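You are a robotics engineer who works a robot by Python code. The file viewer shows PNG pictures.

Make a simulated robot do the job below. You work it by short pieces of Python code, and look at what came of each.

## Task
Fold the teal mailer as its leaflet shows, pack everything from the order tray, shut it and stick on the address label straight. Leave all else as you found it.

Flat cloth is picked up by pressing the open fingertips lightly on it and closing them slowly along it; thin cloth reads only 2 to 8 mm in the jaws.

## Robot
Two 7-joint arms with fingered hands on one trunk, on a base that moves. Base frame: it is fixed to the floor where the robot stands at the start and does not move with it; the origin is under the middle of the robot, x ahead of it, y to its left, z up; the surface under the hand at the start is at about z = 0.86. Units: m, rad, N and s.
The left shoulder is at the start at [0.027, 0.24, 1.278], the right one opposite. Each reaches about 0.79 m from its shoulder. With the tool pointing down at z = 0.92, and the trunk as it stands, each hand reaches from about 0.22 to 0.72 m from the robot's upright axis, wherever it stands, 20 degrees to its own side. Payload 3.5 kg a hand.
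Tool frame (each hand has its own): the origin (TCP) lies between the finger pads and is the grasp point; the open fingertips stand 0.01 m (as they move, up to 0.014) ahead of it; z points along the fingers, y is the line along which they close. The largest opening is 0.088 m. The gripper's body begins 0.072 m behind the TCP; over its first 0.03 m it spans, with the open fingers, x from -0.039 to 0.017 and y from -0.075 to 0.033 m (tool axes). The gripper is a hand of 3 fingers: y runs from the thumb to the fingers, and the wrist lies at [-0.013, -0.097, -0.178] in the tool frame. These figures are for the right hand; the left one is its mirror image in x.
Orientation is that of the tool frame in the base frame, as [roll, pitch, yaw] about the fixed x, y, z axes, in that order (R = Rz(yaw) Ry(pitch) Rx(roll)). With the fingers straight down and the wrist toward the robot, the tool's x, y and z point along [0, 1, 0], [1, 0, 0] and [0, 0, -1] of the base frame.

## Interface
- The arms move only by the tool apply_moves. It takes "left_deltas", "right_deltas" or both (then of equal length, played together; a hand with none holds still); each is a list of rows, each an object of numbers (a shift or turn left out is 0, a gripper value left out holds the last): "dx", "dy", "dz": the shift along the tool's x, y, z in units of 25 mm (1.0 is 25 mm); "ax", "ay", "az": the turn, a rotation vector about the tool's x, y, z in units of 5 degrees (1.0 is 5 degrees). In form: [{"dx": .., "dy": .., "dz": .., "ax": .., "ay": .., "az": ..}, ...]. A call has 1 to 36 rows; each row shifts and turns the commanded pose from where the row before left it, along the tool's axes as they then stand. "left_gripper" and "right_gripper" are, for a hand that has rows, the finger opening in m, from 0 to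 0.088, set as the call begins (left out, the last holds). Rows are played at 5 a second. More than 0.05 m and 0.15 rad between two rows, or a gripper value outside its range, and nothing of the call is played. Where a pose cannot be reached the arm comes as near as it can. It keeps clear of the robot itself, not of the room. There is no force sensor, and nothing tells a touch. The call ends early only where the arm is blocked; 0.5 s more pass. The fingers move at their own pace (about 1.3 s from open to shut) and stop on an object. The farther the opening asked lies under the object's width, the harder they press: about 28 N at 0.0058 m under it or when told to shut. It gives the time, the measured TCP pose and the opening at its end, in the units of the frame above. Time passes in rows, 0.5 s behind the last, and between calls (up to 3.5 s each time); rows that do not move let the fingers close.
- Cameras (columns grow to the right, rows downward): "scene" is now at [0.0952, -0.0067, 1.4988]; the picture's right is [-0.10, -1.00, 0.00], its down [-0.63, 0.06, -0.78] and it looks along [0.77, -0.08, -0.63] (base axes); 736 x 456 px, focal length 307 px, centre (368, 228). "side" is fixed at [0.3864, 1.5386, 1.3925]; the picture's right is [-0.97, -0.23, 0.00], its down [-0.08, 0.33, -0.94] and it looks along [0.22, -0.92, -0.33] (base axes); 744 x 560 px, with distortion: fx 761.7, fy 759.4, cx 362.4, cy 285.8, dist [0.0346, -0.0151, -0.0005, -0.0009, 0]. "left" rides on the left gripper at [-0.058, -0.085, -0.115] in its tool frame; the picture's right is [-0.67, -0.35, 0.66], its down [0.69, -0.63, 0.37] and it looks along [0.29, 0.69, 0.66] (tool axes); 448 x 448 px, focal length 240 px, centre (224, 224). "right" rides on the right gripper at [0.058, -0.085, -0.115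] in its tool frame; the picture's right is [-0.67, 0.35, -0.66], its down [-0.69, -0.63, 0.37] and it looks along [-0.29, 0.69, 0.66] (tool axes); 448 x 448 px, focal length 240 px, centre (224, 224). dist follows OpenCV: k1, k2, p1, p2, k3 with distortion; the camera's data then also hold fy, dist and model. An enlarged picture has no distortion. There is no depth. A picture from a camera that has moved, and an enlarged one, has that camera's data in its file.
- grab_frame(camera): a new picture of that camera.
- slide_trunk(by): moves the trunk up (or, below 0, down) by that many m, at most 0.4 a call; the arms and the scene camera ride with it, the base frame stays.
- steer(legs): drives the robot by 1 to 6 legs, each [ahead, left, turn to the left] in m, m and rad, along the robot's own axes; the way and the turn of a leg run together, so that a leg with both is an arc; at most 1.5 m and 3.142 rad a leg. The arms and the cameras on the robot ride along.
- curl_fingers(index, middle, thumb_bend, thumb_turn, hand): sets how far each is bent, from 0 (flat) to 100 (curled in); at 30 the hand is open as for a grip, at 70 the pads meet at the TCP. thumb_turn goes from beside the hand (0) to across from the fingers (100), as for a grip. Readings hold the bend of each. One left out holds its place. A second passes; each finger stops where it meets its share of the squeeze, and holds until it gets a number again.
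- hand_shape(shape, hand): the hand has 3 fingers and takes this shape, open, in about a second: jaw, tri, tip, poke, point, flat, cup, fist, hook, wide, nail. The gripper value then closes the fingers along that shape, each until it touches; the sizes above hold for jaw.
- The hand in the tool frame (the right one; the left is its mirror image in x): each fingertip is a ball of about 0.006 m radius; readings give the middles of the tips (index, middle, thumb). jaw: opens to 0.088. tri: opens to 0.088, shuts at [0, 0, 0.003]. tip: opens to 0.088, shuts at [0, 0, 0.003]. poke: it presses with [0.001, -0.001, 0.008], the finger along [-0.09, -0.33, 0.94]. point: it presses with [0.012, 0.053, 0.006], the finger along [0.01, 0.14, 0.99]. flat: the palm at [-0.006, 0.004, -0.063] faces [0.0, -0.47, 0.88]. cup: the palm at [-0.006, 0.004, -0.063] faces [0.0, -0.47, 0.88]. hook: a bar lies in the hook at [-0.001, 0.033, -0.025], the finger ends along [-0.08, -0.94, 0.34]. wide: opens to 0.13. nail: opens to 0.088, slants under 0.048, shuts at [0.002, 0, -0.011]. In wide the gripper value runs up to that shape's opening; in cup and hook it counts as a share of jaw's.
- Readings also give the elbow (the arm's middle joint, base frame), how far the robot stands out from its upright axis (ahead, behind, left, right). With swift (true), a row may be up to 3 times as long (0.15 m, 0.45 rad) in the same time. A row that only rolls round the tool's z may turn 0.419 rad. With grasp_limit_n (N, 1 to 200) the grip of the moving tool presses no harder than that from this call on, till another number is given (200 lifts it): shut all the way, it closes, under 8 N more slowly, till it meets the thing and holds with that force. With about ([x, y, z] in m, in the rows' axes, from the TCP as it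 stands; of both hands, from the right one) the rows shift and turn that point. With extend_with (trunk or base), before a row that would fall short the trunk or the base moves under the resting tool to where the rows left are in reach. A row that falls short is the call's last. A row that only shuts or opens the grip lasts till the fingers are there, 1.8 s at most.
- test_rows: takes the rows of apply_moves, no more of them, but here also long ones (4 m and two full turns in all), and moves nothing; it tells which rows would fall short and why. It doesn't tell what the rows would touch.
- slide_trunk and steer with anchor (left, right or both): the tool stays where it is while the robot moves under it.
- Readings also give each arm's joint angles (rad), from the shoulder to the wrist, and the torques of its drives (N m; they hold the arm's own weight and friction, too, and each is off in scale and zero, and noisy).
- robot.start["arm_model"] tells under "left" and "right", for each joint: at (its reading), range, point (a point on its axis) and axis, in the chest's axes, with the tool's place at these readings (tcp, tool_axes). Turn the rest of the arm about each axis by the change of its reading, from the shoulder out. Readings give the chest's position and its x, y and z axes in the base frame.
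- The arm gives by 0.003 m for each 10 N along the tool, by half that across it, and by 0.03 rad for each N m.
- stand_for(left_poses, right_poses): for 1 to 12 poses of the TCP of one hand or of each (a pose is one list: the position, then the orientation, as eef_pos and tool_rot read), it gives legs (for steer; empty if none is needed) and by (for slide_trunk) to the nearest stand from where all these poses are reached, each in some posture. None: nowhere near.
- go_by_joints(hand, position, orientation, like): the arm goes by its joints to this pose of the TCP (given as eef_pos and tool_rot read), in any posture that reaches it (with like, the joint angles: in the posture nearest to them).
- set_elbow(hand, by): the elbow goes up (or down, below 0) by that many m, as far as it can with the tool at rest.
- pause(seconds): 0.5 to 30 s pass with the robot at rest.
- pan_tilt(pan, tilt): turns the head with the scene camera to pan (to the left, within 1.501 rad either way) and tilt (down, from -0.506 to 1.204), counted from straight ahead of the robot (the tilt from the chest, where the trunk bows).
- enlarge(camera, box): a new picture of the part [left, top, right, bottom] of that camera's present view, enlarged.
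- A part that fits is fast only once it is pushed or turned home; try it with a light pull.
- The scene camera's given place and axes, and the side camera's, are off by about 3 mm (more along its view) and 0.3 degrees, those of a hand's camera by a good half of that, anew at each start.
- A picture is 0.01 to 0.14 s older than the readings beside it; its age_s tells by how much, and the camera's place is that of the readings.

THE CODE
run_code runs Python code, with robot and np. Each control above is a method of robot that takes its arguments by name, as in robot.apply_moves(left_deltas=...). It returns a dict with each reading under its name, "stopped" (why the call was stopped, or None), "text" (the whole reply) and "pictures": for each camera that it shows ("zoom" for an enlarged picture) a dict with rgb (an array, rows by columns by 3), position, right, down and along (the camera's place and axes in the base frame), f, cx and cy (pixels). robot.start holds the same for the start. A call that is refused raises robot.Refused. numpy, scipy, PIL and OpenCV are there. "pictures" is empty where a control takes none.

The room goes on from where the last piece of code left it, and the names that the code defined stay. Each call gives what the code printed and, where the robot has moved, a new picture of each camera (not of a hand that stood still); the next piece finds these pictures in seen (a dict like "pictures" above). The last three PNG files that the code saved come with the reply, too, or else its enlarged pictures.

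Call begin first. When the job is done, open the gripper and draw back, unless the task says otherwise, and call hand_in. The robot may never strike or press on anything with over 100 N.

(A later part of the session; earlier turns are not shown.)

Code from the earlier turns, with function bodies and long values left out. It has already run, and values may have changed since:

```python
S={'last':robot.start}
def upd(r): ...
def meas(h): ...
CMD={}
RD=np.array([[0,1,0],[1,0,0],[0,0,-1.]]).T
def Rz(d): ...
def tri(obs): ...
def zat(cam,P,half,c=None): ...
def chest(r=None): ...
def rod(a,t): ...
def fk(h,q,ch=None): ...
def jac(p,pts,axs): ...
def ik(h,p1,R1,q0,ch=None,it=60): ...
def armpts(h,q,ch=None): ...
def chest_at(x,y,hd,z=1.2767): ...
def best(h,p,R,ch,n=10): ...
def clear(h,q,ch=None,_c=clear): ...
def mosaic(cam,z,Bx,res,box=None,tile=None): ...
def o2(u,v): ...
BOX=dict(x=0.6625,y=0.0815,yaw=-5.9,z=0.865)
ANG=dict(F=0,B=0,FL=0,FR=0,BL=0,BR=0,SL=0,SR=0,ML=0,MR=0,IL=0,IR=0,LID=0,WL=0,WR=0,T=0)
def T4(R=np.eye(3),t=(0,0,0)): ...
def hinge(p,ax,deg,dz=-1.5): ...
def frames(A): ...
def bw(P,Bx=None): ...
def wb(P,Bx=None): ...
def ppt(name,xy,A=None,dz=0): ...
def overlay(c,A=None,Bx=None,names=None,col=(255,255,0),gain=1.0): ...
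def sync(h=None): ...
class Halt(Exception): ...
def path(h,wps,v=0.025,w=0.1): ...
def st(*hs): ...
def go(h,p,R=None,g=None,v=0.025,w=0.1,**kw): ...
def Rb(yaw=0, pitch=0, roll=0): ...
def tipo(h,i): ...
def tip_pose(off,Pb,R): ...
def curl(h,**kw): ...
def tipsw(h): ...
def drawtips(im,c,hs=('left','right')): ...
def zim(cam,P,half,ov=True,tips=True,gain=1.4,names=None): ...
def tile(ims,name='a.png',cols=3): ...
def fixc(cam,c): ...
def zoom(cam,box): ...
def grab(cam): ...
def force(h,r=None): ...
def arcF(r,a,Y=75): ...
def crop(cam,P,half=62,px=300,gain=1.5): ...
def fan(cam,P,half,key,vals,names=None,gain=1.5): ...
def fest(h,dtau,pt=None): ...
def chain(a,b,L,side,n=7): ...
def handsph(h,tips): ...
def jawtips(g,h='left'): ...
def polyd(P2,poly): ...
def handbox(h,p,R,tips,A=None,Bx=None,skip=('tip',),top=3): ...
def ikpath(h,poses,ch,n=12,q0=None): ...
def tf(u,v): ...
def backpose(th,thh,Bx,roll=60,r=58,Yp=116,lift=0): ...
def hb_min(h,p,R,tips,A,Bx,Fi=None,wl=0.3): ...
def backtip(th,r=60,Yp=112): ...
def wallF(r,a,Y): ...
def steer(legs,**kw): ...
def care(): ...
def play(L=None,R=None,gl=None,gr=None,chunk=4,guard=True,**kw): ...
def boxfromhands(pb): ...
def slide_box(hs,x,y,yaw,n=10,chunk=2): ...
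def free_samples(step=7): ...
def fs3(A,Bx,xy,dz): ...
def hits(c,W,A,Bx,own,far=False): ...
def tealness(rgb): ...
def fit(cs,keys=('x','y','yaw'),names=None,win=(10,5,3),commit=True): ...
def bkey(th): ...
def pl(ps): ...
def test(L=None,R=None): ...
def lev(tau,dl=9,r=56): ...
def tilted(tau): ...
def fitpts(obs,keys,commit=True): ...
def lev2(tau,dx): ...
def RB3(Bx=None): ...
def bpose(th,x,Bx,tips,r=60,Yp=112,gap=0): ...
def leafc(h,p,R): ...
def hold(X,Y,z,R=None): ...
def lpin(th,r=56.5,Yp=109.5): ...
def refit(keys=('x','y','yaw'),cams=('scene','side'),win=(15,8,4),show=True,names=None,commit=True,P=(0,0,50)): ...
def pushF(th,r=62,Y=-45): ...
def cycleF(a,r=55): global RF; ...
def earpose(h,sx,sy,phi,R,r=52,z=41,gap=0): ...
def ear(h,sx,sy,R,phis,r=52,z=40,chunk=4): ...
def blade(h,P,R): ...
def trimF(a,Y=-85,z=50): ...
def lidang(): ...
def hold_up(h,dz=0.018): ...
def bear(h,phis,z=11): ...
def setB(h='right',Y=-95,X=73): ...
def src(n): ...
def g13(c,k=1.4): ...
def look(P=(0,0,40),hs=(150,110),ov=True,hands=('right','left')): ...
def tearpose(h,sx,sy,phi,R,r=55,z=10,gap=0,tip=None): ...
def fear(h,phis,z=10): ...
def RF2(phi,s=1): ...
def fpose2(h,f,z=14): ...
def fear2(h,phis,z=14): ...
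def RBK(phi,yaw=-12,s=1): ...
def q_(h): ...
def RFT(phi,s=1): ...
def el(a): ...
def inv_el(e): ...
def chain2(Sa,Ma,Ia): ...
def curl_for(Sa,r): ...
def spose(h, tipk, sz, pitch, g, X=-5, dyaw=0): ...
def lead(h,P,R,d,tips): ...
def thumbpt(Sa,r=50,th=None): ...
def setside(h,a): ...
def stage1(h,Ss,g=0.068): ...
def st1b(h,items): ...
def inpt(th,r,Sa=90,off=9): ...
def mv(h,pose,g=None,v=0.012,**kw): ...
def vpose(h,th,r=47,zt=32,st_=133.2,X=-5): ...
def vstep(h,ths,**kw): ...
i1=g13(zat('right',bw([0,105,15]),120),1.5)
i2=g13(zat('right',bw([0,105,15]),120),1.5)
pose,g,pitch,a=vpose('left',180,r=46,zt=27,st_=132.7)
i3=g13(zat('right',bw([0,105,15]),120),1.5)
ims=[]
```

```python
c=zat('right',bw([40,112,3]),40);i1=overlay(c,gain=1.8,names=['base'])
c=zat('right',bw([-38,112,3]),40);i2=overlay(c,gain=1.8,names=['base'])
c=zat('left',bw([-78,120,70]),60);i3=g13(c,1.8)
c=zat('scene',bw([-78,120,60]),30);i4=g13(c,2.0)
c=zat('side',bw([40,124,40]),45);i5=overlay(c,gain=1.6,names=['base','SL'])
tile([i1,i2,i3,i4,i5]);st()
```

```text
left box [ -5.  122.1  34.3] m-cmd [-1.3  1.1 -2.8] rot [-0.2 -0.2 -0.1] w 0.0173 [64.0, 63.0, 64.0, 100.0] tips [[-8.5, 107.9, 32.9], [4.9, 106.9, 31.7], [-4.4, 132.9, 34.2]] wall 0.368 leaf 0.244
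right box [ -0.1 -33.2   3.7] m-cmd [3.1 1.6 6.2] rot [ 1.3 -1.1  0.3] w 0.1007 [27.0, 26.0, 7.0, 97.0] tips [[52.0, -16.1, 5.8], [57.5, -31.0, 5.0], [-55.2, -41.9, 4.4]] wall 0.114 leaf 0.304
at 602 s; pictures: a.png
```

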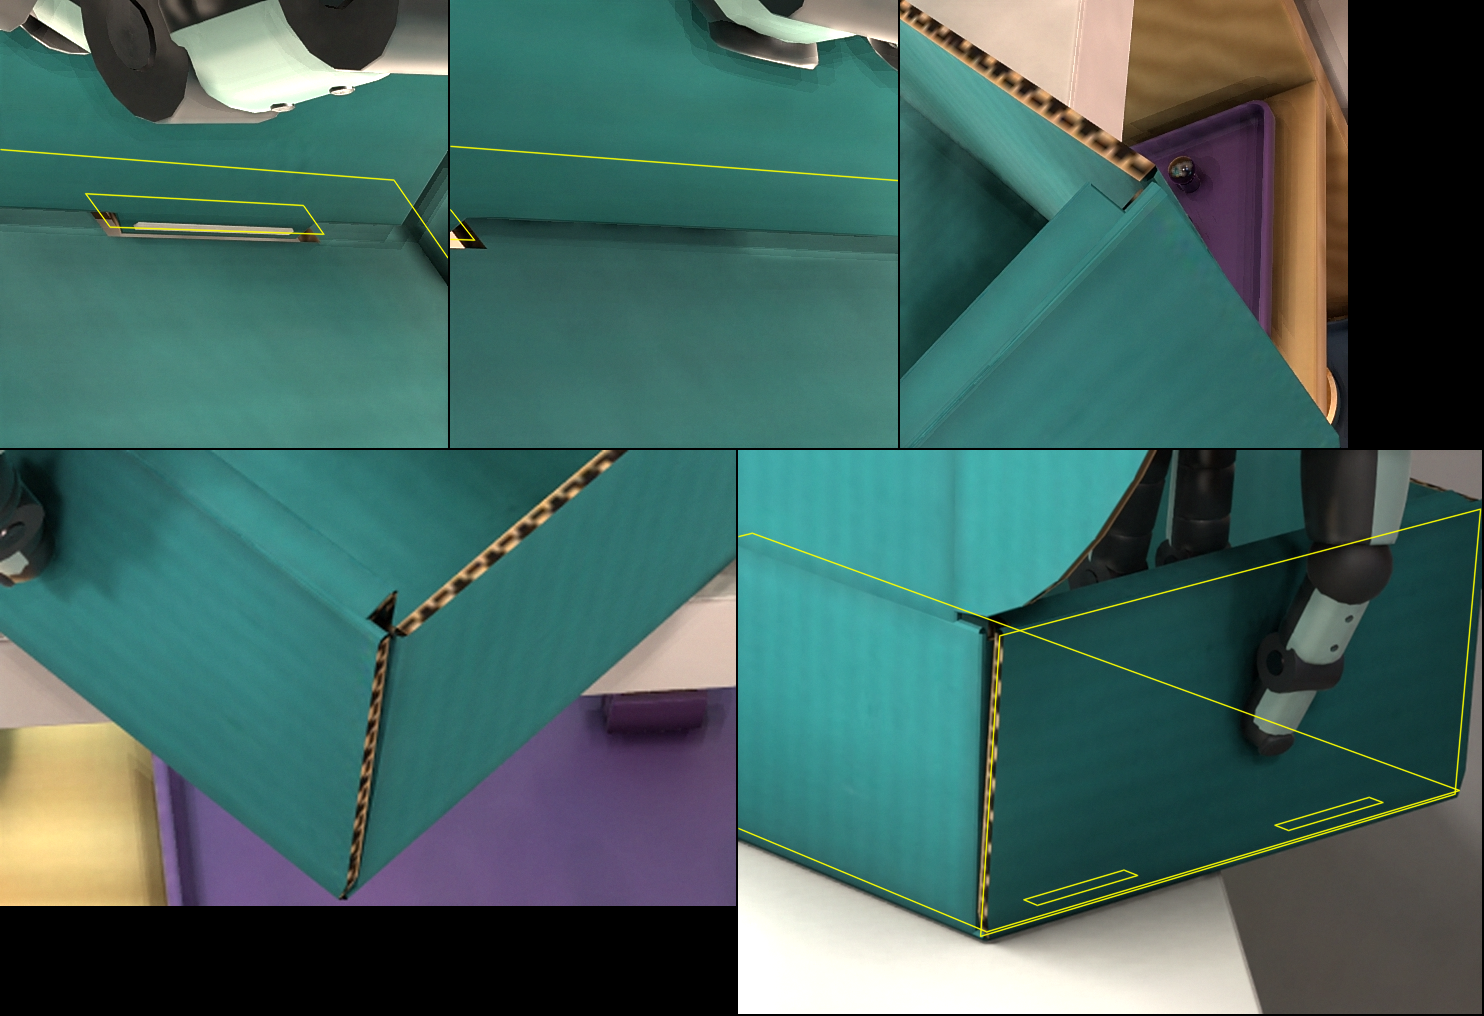

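```python
def tabpics(cam='right',sg=1,half=45):
    out=[]
    for X in (42,-42):
        c=zat(cam,bw([X,sg*114,2]),half);out.append(g13(c,1.8))
    return out
p,R=CMD['left'];play(L=[(p-[0,0,0.003],R),(p-[0,0,0.006],R),(p-[0,0,0.006],R)]);st('left');ims=tabpics()
p,R=CMD['left']
play(L=[(p+[0,0,0.002],R)]*3,gl=0.018);st('left');ims+=tabpics()
play(L=[(p+[0,0,0.002],R)]*3,gl=0.03);st('left');ims+=tabpics()
tile([ims[0],ims[2],ims[4],ims[1],ims[3],ims[5]])
```

```text
left box [ -3.7 121.3  33.9] m-cmd [0.2 1.6 2.8] rot [-0.1 -0.1 -0. ] w 0.0109 [69.0, 69.0, 67.0, 100.0] tips [[-8.9, 113.1, 32.2], [5.4, 112.5, 32.5], [-3.5, 128.9, 32.9]] wall 0.368 leaf 0.244
left box [ -4.4 120.4  33.2] m-cmd [0.4 0.5 0.1] rot [-0.2 -0.  -0.1] w 0.0164 [65.0, 66.0, 64.0, 100.0] tips [[-9.9, 109.2, 31.6], [5.0, 108.5, 30.9], [-4.2, 132.2, 31.5]] wall 0.368 leaf 0.244
left box [ -4.2 120.4  33.3] m-cmd [0.6 0.6 0.2] rot [-0.2 -0.1 -0.1] w 0.0269 [57.0, 56.0, 57.0, 100.0] tips [[-9.8, 99.8, 30.1], [4.9, 99.1, 27.9], [-3.2, 141.3, 30.3]] wall 0.368 leaf 0.244
at 606 s; pictures: scene, left, side, a.png
```

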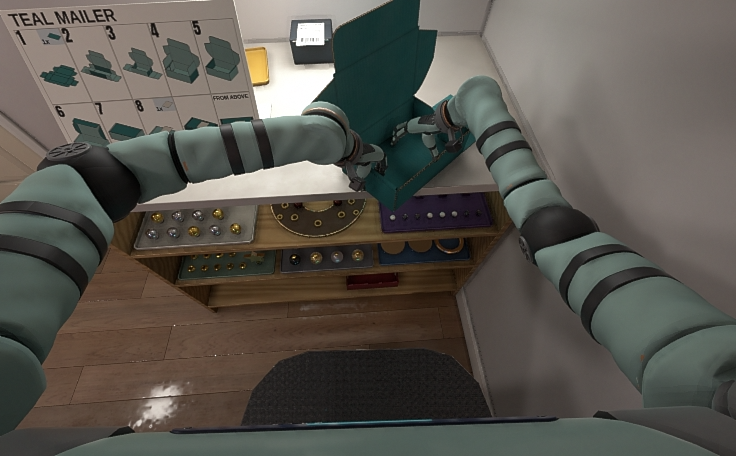

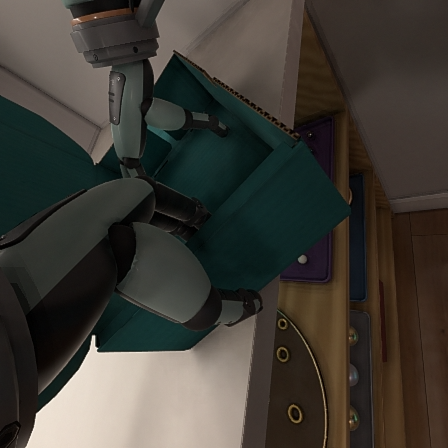

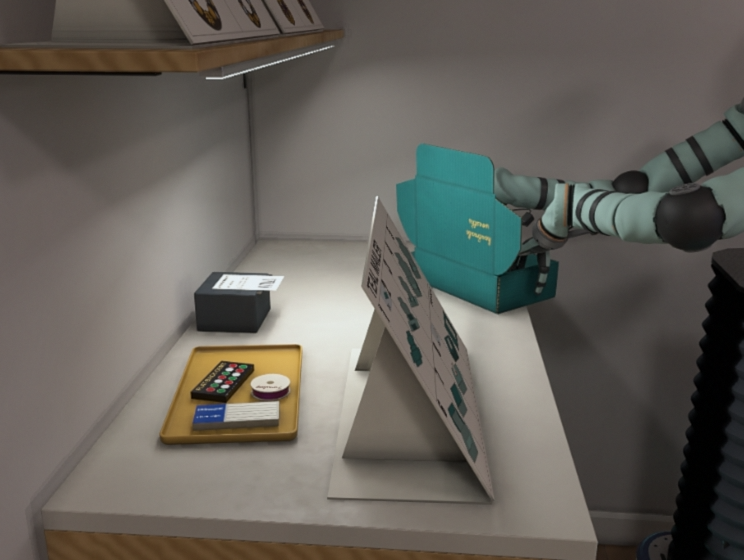

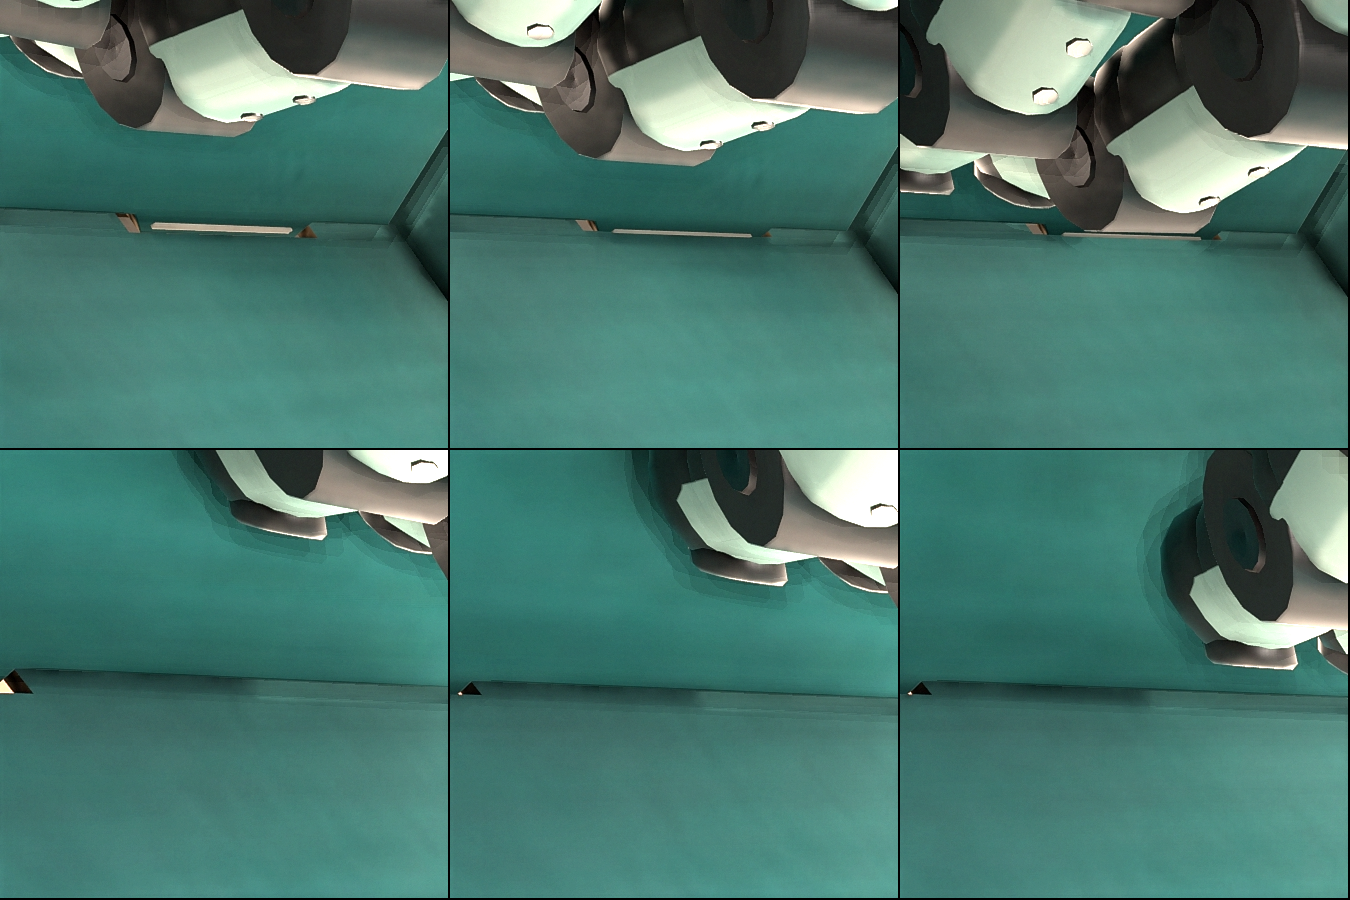

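```python
ANG.update(SL=90,ML=90,IL=90,FL=90,BL=90)
play(L=path('left',[(CMD['left'][0]+[0,0,0.075],None),(np.array([0.33,0.30,1.0]),Rz(-30)@RD)]))
play(R=path('right',[(CMD['right'][0]+[0,0,0.018],None)],v=0.008));play(R=path('right',[(bw([-10,-25,105]),None)]))
upd(robot.hand_shape(shape='jaw',hand='right'))
play(R=path('right',[(bw([-84,-14,105]),Rb(0,0,0))]),gr=0.035)
refit(('x','y','yaw','F','B'),show=False)
c=grab('right');
tile([zim('scene',bw([0,60,40]),110,ov=False),zim('side',bw([0,100,40]),80),g13(zat('right',bw([0,114,10]),110,c),1.7)],cols=3)
```

```text
fit {'x': 0.4926, 'y': 0.0399, 'yaw': 49.3, 'F': 89.1, 'B': 86.9} med res mm 0.45 {'F': 10, 'B': 1, 'LID': 5, 'T': 16, 'FL': 1, 'SL': 17, 'IL': 8, 'WL': 47, 'BR': 8, 'SR': 8, 'IR': 21, 'WR': 48}
at 614 s; pictures: scene, right, left, side, a.png
```

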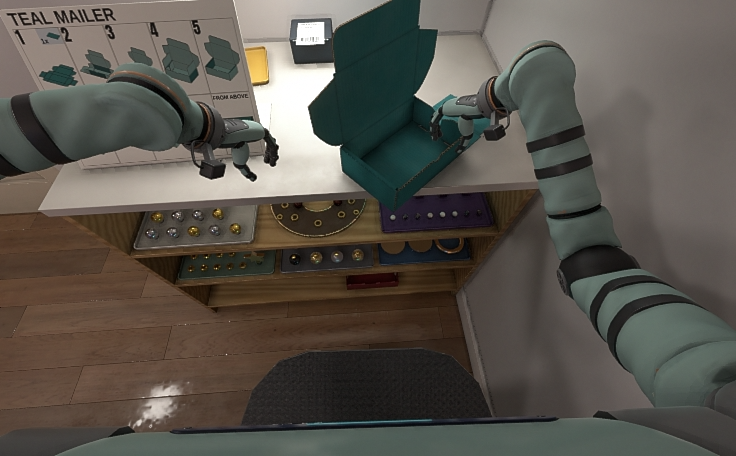

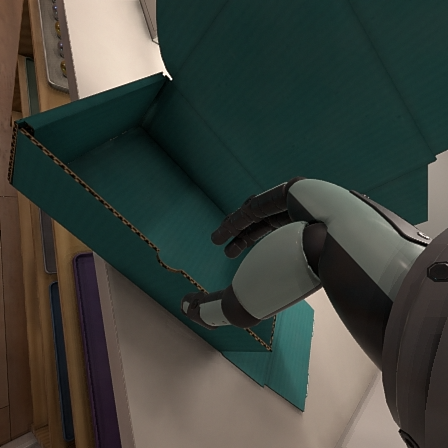

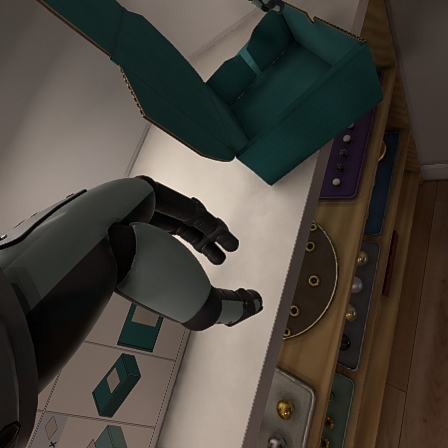

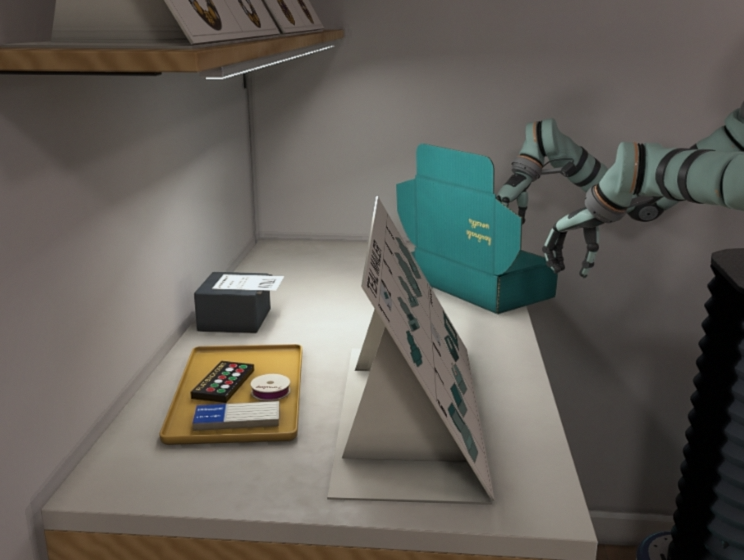

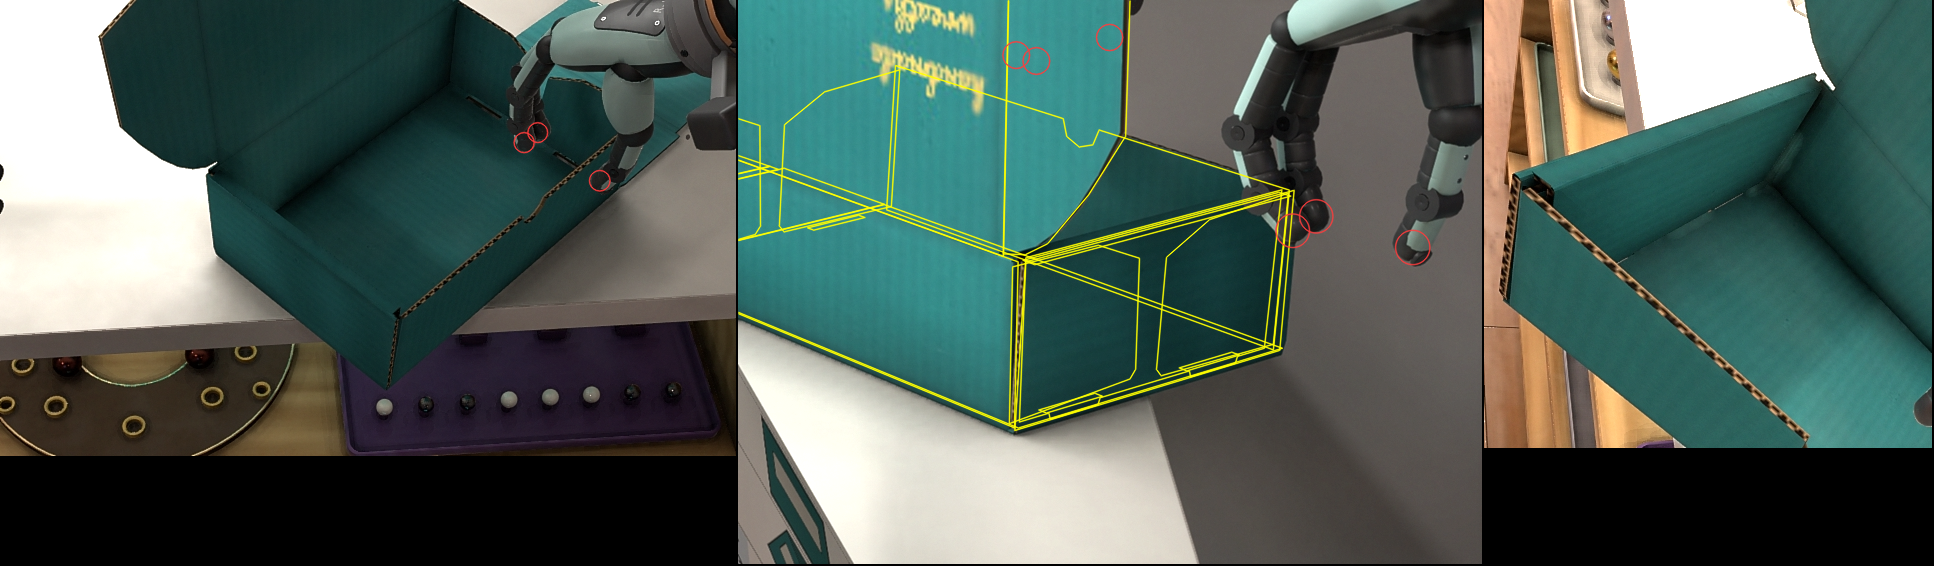

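```python
play(R=path('right',[(bw([-83,-14,34]),Rb(0,0,0))],v=0.015))
play(R=[CMD['right']]*5,gr=0.0,chunk=5,grasp_limit_n=25);st('right')
def turn(h,dyaw,ppt_,n=12,chunk=3):
    p,R=CMD[h];P=[(p+(np.r_[ppt_,p[2]]-p)*k/n,Rz(dyaw*k/n)@R) for k in range(1,n+1)]
    play(**{'L' if h=='left' else 'R':P},chunk=chunk)
def guessbox(h,Pb,yaw):
    p=meas(h)[0];c=p-Rz(yaw)@np.array(Pb)/1000;BOX.update(x=c[0],y=c[1],yaw=yaw)
turn('right',-35,[0.465,0.03],n=10);guessbox('right',[-82,-14,0],49.3-35+12)
refit(('x','y','yaw'),win=(30,15,8,4),show=False);y0=BOX['yaw']
turn('right',-35,[0.445,0.10],n=10);guessbox('right',[-82,-14,0],y0-35)
refit(('x','y','yaw','F','B'),win=(30,15,8,4));st('right')
```

```text
right box [-83.5 -16.1  34.6] m-cmd [ 1.3 -1.8  0.6] rot [ 0.1  0.2 -0.1] w 0.0001 [70.0, 71.0, 70.0, 100.0] tips [[-79.4, -11.0, 31.7], [-78.6, -25.1, 32.6], [-88.9, -14.8, 33.1]] wall 0.07 leaf 0.363
fit {'x': 0.5324, 'y': 0.0743, 'yaw': 23.0} med res mm 0.7 {'F': 24, 'B': 1, 'LID': 2, 'T': 6, 'FL': 4, 'SL': 20, 'IL': 8, 'WL': 45, 'BR': 7, 'FR': 11, 'IR': 20, 'WR': 54}
fit {'x': 0.5281, 'y': 0.0982, 'yaw': -14.0, 'F': 93.4, 'B': 87.3} med res mm 0.67 {'base': 1, 'B': 1, 'LID': 3, 'T': 6, 'BL': 1, 'FL': 9, 'SL': 8, 'IL': 4, 'WL': 28, 'BR': 12, 'FR': 5, 'SR': 20, 'IR': 53, 'WR': 58}
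right box [-81.8 -18.6  34.3] m-cmd [-0.8 -0.1  0.3] rot [-0.1  0.1  0.4] w 0.0001 [71.0, 70.0, 70.0, 100.0] tips [[-78.6, -12.6, 31.6], [-78.6, -29.5, 31.7], [-87.2, -18.2, 32.1]] wall 0.155 leaf 0.229
at 625 s; pictures: scene, right, side, a.png
```

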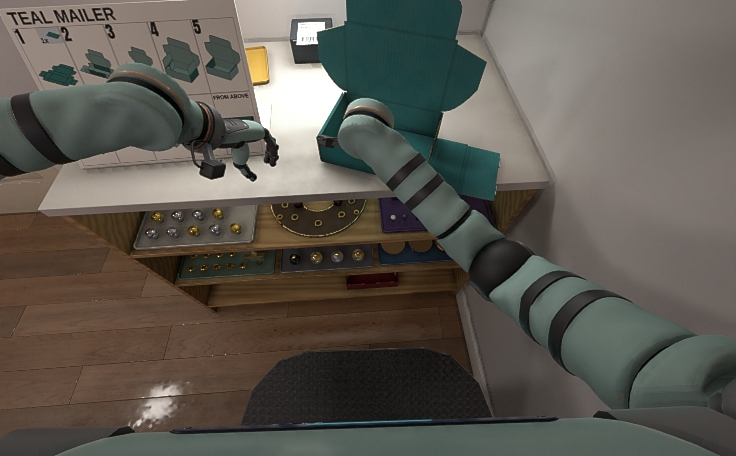

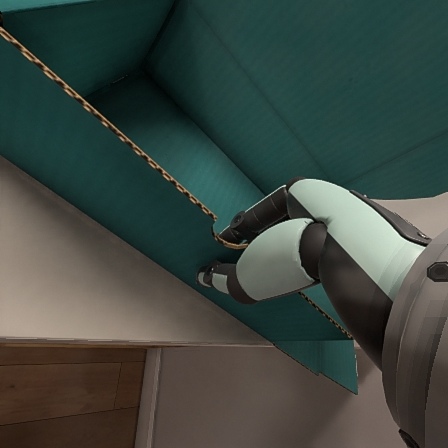

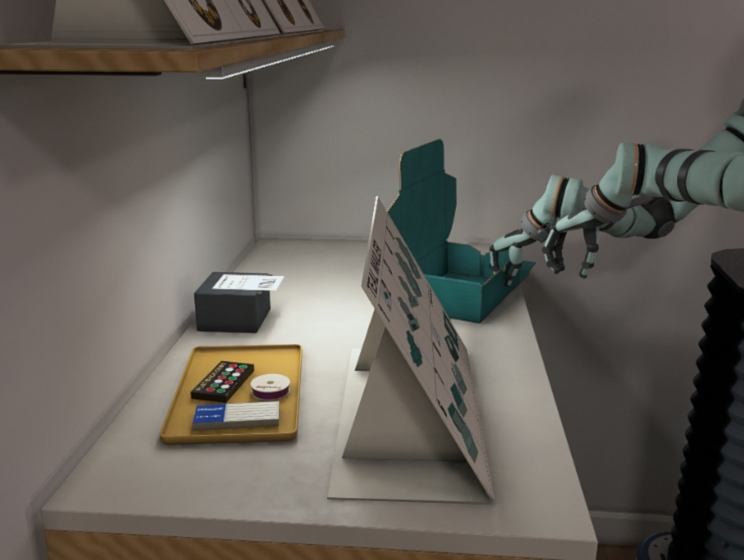

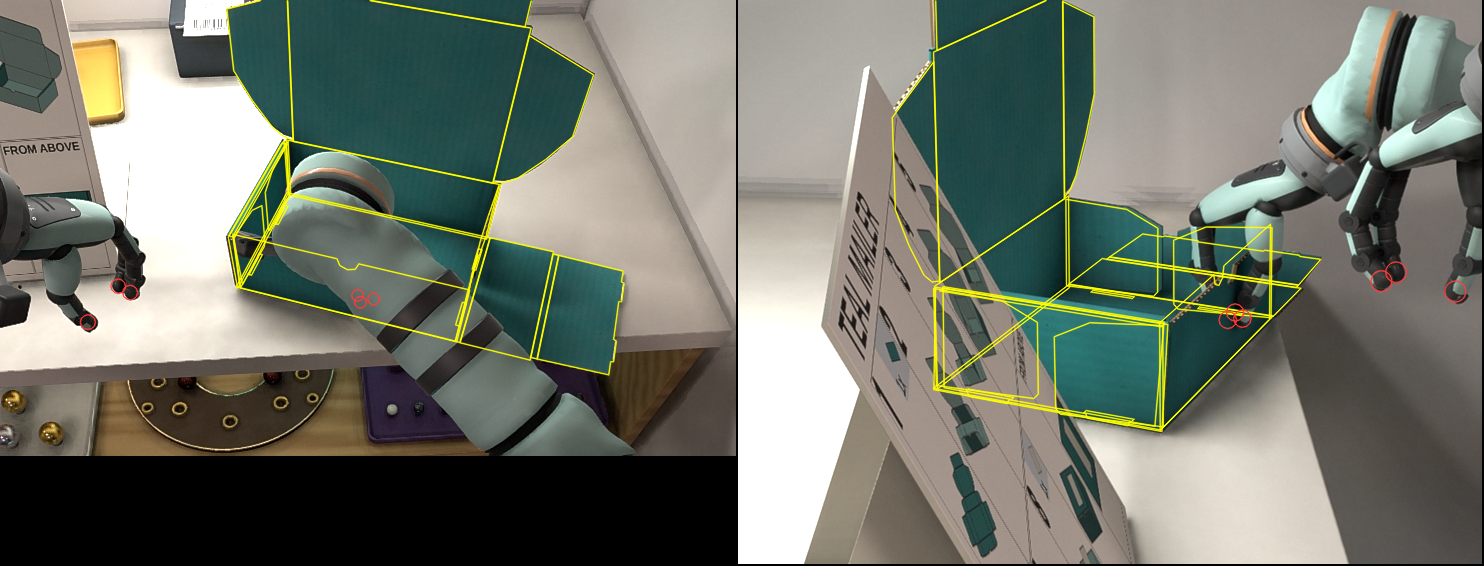

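```python
play(R=[CMD['right']]*4,gr=0.03,grasp_limit_n=200)
play(R=path('right',[(CMD['right'][0]+[0,0,0.075],None),(np.array([0.33,-0.06,0.99]),Rz(5)@RD)]))
refit(('x','y','yaw','F','B'),show=False)
B0=dict(BOX)
def mirq(q): return np.array(q)
qL_hist=[[0.09,0.75,-0.66,1.94,-0.03,0.09,0.56],[0.93,0.81,-0.98,2.01,0.74,-0.83,0.94],[1.25,0.57,-1.11,1.58,1.1,-0.94,0.8],[0.7,0.55,-0.9,1.71,0.29,-0.42,0.77]]
for psi,cx,cy in ((-55,0.485,0.13),(-65,0.49,0.13)):
    BOX.update(yaw=psi,x=cx,y=cy)
    PR=[spose('right','T',(295,-22),48,0.07),spose('right','T',(195,107),28,0.07),spose('right','T',(92,118),15,0.03),spose('right','T',(140,33),40,0.07),spose('right','T',(133,30),0,0.01)]
    for rb in ((-0.12,0.12,-5),(-0.11,0.18,-10),(-0.10,0.22,-15),(-0.13,0.18,-20)):
        ch=chest_at(*rb,z=1.21);out=[]
        for (p,R),q0 in zip(PR,[qL_hist[k] for k in (0,1,2,3,2)]):
            q,e=ik('right',p,R,q0,ch);c=clear('right',q,ch);out.append((round(e*1000),c['wall'],round(q[3],2),round(q[5],2)))
        q,e=ik('left',bw([3,35,0]),Rb(-8,0,0),[0.81,0.22,-0.18,1.15,0.92,-1.37,0.12],ch)
        print(psi,rb,[tuple(float(x) for x in o) for o in out],'L',round(e*1000),q.round(2),clear('left',q,ch)['leaf'])
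BOX.update(B0)
```

```text
fit {'x': 0.5275, 'y': 0.0971, 'yaw': -14.2, 'F': 92.1, 'B': 87.4} med res mm 0.61 {'base': 2, 'F': 2, 'B': 1, 'LID': 3, 'T': 6, 'BL': 1, 'FL': 9, 'SL': 11, 'IL': 4, 'WL': 28, 'BR': 12, 'FR': 11, 'SR': 30, 'IR': 33, 'WR': 58}
-55 (-0.12, 0.12, -5) [(0.0, 0.017, 1.98, -0.03), (0.0, -0.029, 2.06, -0.91), (0.0, 0.034, 1.63, -0.98), (0.0, 0.036, 1.74, -0.49), (0.0, 0.036, 1.58, -1.06)] L 0 [ 1.11  0.15 -0.18  0.45  1.25 -1.24 -0.63] 0.114
-55 (-0.11, 0.18, -10) [(0.0, 0.043, 1.92, 0.13), (0.0, -0.0, 2.04, -0.71), (0.0, 0.06, 1.64, -0.88), (0.0, 0.056, 1.73, -0.34), (0.0, 0.062, 1.58, -0.99)] L 0 [ 0.99  0.15 -0.22  0.7   1.17 -1.28 -0.4 ] 0.114
-55 (-0.1, 0.22, -15) [(0.0, 0.067, 1.84, 0.25), (0.0, 0.027, 1.99, -0.56), (0.0, 0.085, 1.6, -0.82), (0.0, 0.076, 1.68, -0.21), (0.0, 0.088, 1.55, -0.93)] L 0 [ 0.9   0.18 -0.22  0.87  1.11 -1.31 -0.24] 0.114
-55 (-0.13, 0.18, -20) [(0.0, 0.052, 1.74, 0.16), (0.0, 0.029, 1.78, -0.58), (0.0, 0.106, 1.3, -0.77), (0.0, 0.081, 1.45, -0.18), (0.0, 0.11, 1.24, -0.9)] L 0 [ 0.83  0.32 -0.13  0.92  1.19 -1.37 -0.28] 0.114
-65 (-0.12, 0.12, -5) [(0.0, 0.113, 2.05, -0.21), (0.0, 0.011, 2.11, -1.26), (0.0, 0.054, 1.65, -1.18), (0.0, 0.095, 1.78, -0.71), (0.0, 0.055, 1.6, -1.23)] L 18 [ 1.3   0.32 -1.43  0.42  2.5  -1.   -0.9 ] 0.113
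-65 (-0.11, 0.18, -10) [(0.0, 0.124, 2.04, -0.12), (0.0, 0.03, 2.12, -1.08), (0.0, 0.075, 1.68, -1.08), (0.0, 0.109, 1.8, -0.61), (0.0, 0.077, 1.63, -1.15)] L 2 [ 1.24  0.12 -0.17  0.19  1.33 -1.19 -0.85] 0.106
-65 (-0.1, 0.22, -15) [(0.0, 0.136, 2.0, -0.04), (0.0, 0.052, 2.09, -0.94), (0.0, 0.097, 1.66, -1.0), (0.0, 0.122, 1.77, -0.51), (0.0, 0.099, 1.61, -1.08)] L 0 [ 1.03  0.17 -0.2   0.61  1.25 -1.3  -0.54] 0.106
-65 (-0.13, 0.18, -20) [(0.0, 0.124, 1.89, -0.13), (0.0, 0.058, 1.88, -0.93), (0.0, 0.118, 1.36, -0.93), (0.0, 0.128, 1.54, -0.48), (0.0, 0.121, 1.31, -1.03)] L 0 [ 0.95  0.32 -0.12  0.68  1.31 -1.38 -0.56] 0.106
at 631 s; pictures: scene, right, side, 1336_zoom.png, 1338_zoom.png
```

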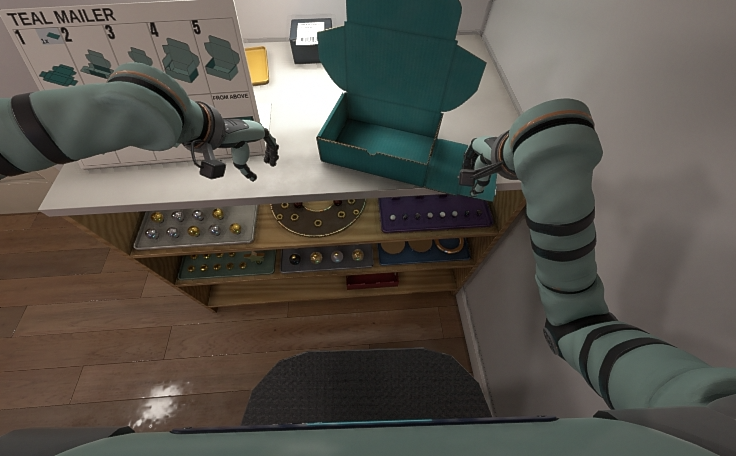

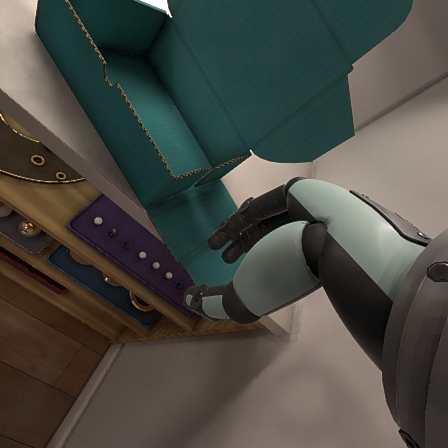

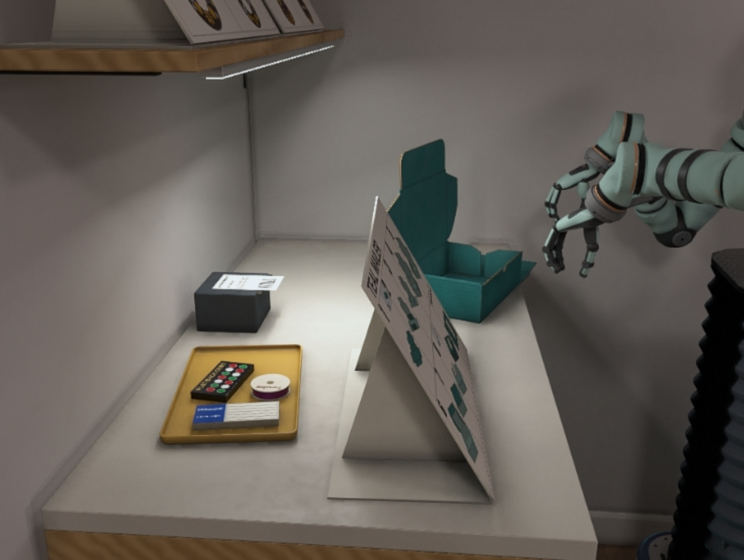

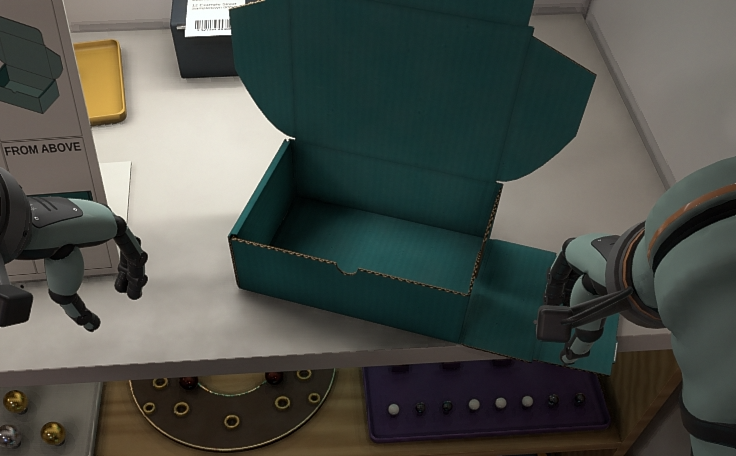

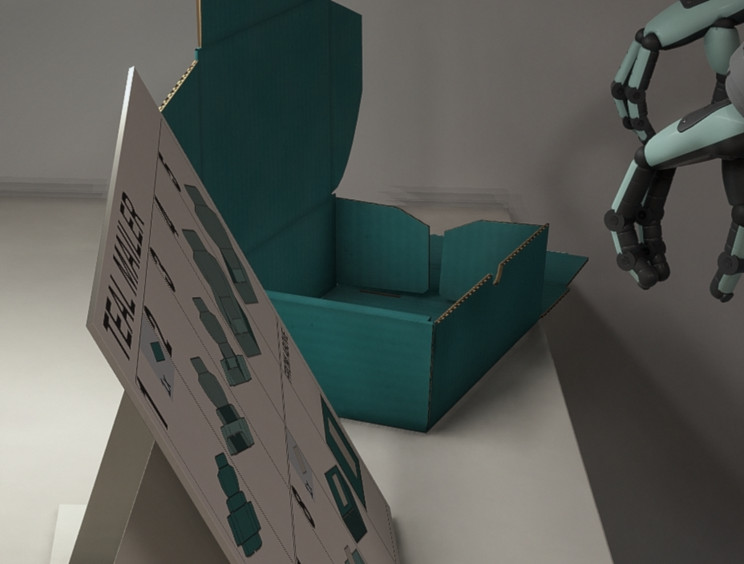

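```python
def drive(x,y,hd,**kw):
    x0,y0,h0=S['last']['robot x, y, heading'];d=Rz(-np.degrees(h0))[:2,:2]@np.array([x-x0,y-y0]);t=np.radians(hd)-h0
    legs=[[float(d[0]),float(d[1]),0]]+([[0,0,float(t)]] if abs(t)>0.01 else [])
    return steer(legs,**kw)
drive(-0.125,0.22,-20);st()
upd(robot.pan_tilt(pan=0.15,tilt=0.85))
refit(('x','y','yaw','F','B'),show=False)
play(L=path('left',[(bw([-81,8,110]),Rb(0,0,0))]),gl=0.035)
play(L=path('left',[(bw([-81,8,34]),Rb(0,0,0))],v=0.015));st('left')
look((-40,0,40),hs=(130,100),hands=('left',))
```

```text
robot [-0.1238, 0.2196, -0.347]
left box [-179.    82.9  134.5] m-cmd [0. 0. 0.] rot [0. 0. 0.] w 0.0269 [57.0, 56.0, 57.0, 100.0] tips [[-167.2, 65.1, 131.7], [-156.9, 75.6, 129.6], [-194.1, 97.3, 131.1]] wall 0.469 leaf 0.22
right box [-249.5 -273.4  126.9] m-cmd [0. 0. 0.] rot [0. 0. 0.] w 0.0288 [57.0, 56.0, 57.0, 100.0] tips [[-228.2, -270.9, 123.7], [-229.8, -285.4, 123.6], [-270.1, -271.3, 124.1]] wall 0.167 leaf 0.547
fit {'x': 0.5265, 'y': 0.0954, 'yaw': -14.1, 'F': 89.9, 'B': 87.1} med res mm 0.63 {'base': 2, 'F': 2, 'B': 1, 'LID': 5, 'T': 8, 'FL': 10, 'SL': 12, 'IL': 4, 'WL': 38, 'BR': 12, 'FR': 11, 'SR': 29, 'IR': 51, 'WR': 58}
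left box [-82.1   9.   33.3] m-cmd [-0.8  1.3 -0.7] rot [0.1 0.2 0. ] w 0.0338 [54.0, 54.0, 55.0, 100.0] tips [[-59.3, 4.6, 30.2], [-58.3, 19.4, 29.3], [-105.6, 8.8, 30.3]] wall 0.366 leaf 0.219
at 640 s; pictures: scene, right, left, side, a.png
```

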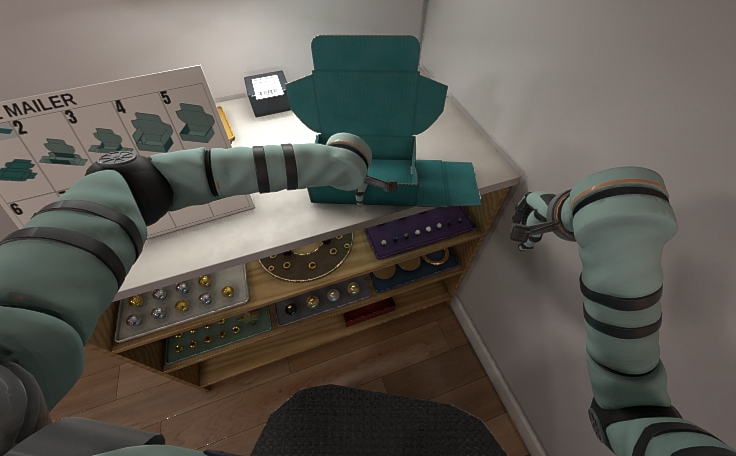

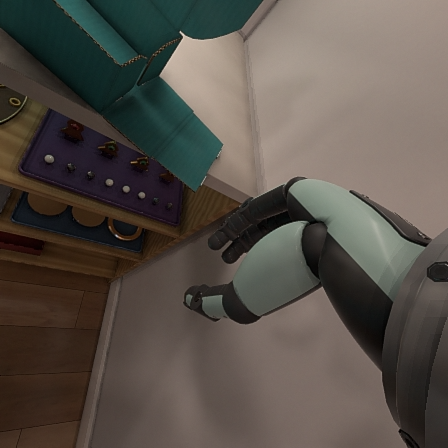

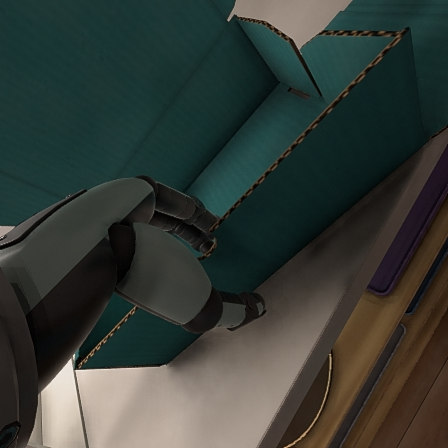

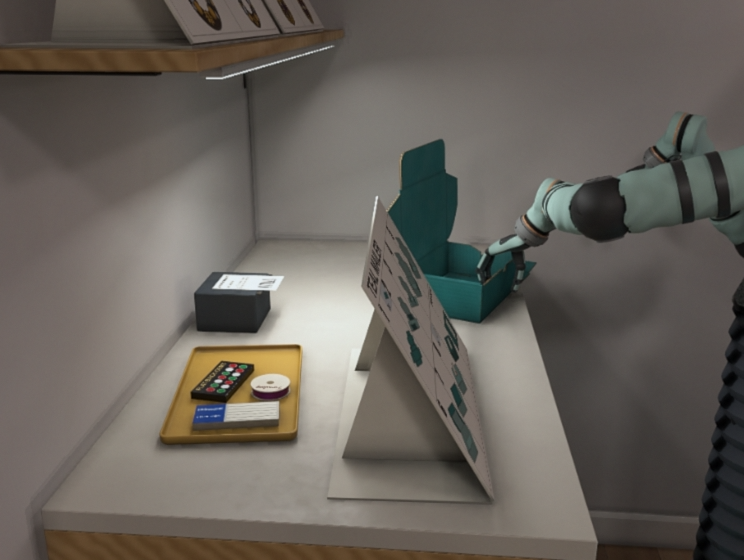

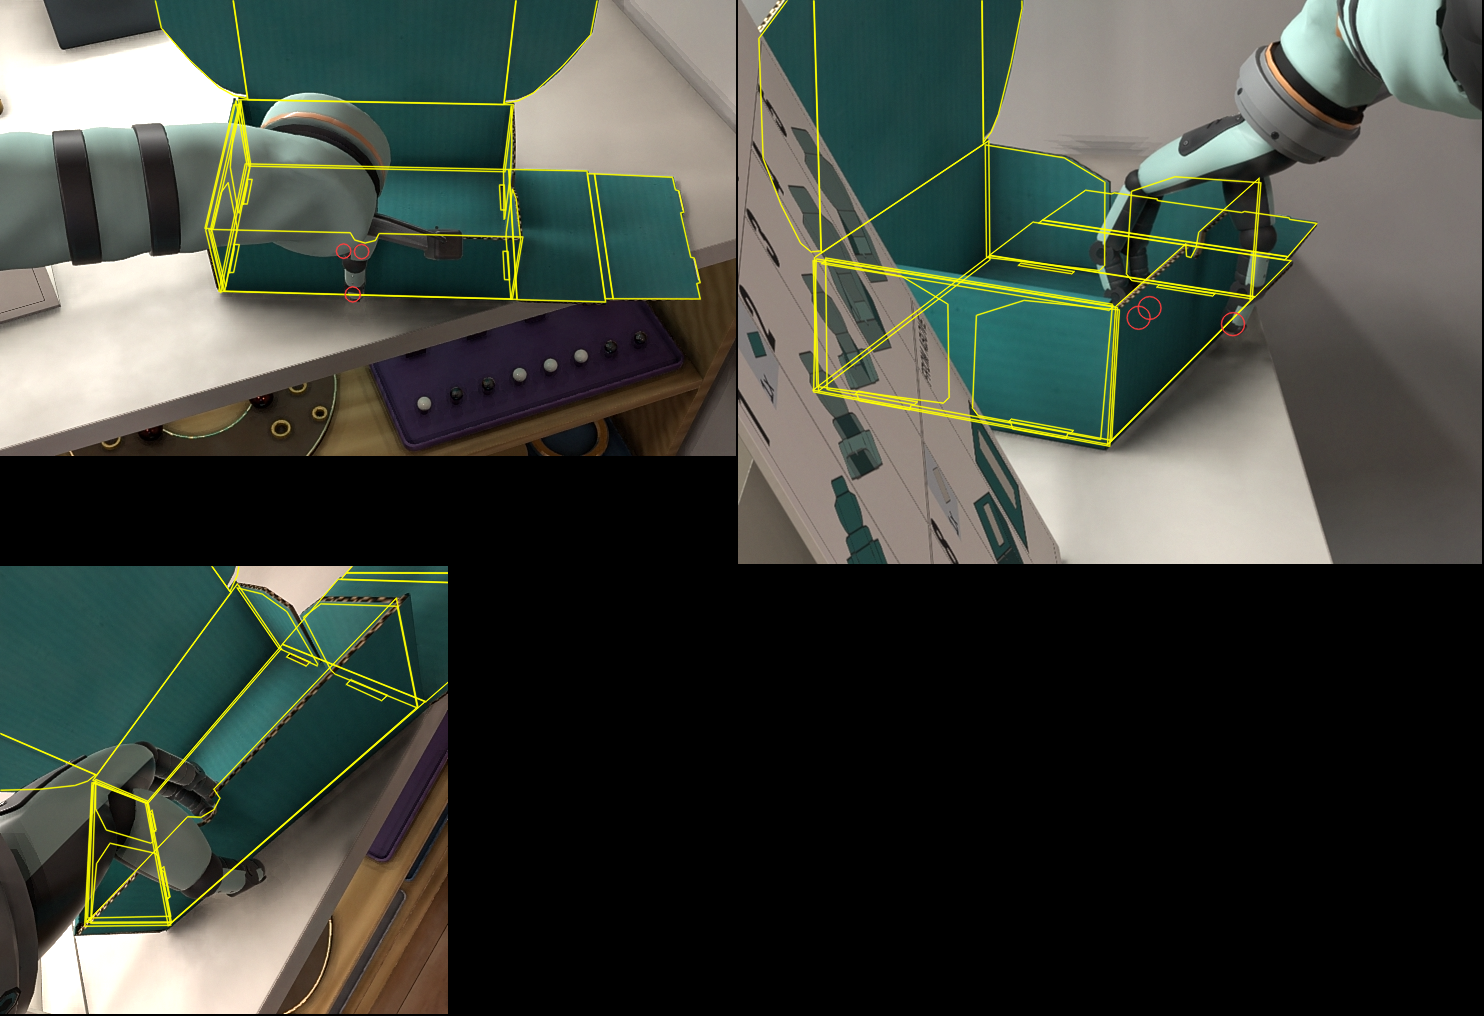

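```python
play(L=[CMD['left']]*5,gl=0.0,chunk=5,grasp_limit_n=25);st('left')
turn('left',-30,[0.45,0.17],n=9);guessbox('left',[-82,8,0],-14-30+7)
refit(('x','y','yaw'),win=(30,15,8,4),show=False);y0=BOX['yaw']
turn('left',-60-y0,[0.451,0.21],n=9);guessbox('left',[-82,8,0],-60)
refit(('x','y','yaw','F','B'),win=(30,15,8,4));st('left')
```

```text
left box [-82.3   8.7  33.6] m-cmd [-1.1  1.  -0.4] rot [ 0.   0.1 -0.1] w 0.0001 [71.0, 71.0, 70.0, 100.0] tips [[-79.7, 4.0, 30.9], [-79.0, 17.7, 29.7], [-88.2, 8.1, 31.2]] wall 0.366 leaf 0.219
fit {'x': 0.5179, 'y': 0.1256, 'yaw': -27.3} med res mm 0.67 {'base': 2, 'F': 2, 'B': 1, 'LID': 6, 'T': 6, 'BL': 1, 'FL': 5, 'SL': 6, 'IL': 1, 'WL': 35, 'BR': 8, 'FR': 7, 'SR': 30, 'IR': 59, 'WR': 57}
fit {'x': 0.4807, 'y': 0.1328, 'yaw': -63.6, 'F': 87.3, 'B': 87.2} med res mm 0.57 {'base': 2, 'F': 1, 'LID': 3, 'T': 9, 'BL': 1, 'WL': 34, 'BR': 13, 'FR': 11, 'SR': 31, 'IR': 48, 'WR': 38}
left box [-83.2   5.8  34.3] m-cmd [-2.  -0.1  0.3] rot [-0.   0.2  0.1] w 0.0001 [70.0, 71.0, 70.0, 100.0] tips [[-81.3, -0.6, 31.6], [-79.5, 13.3, 31.6], [-89.5, 5.0, 32.9]] wall 0.443 leaf 0.115
at 649 s; pictures: scene, left, side, a.png
```

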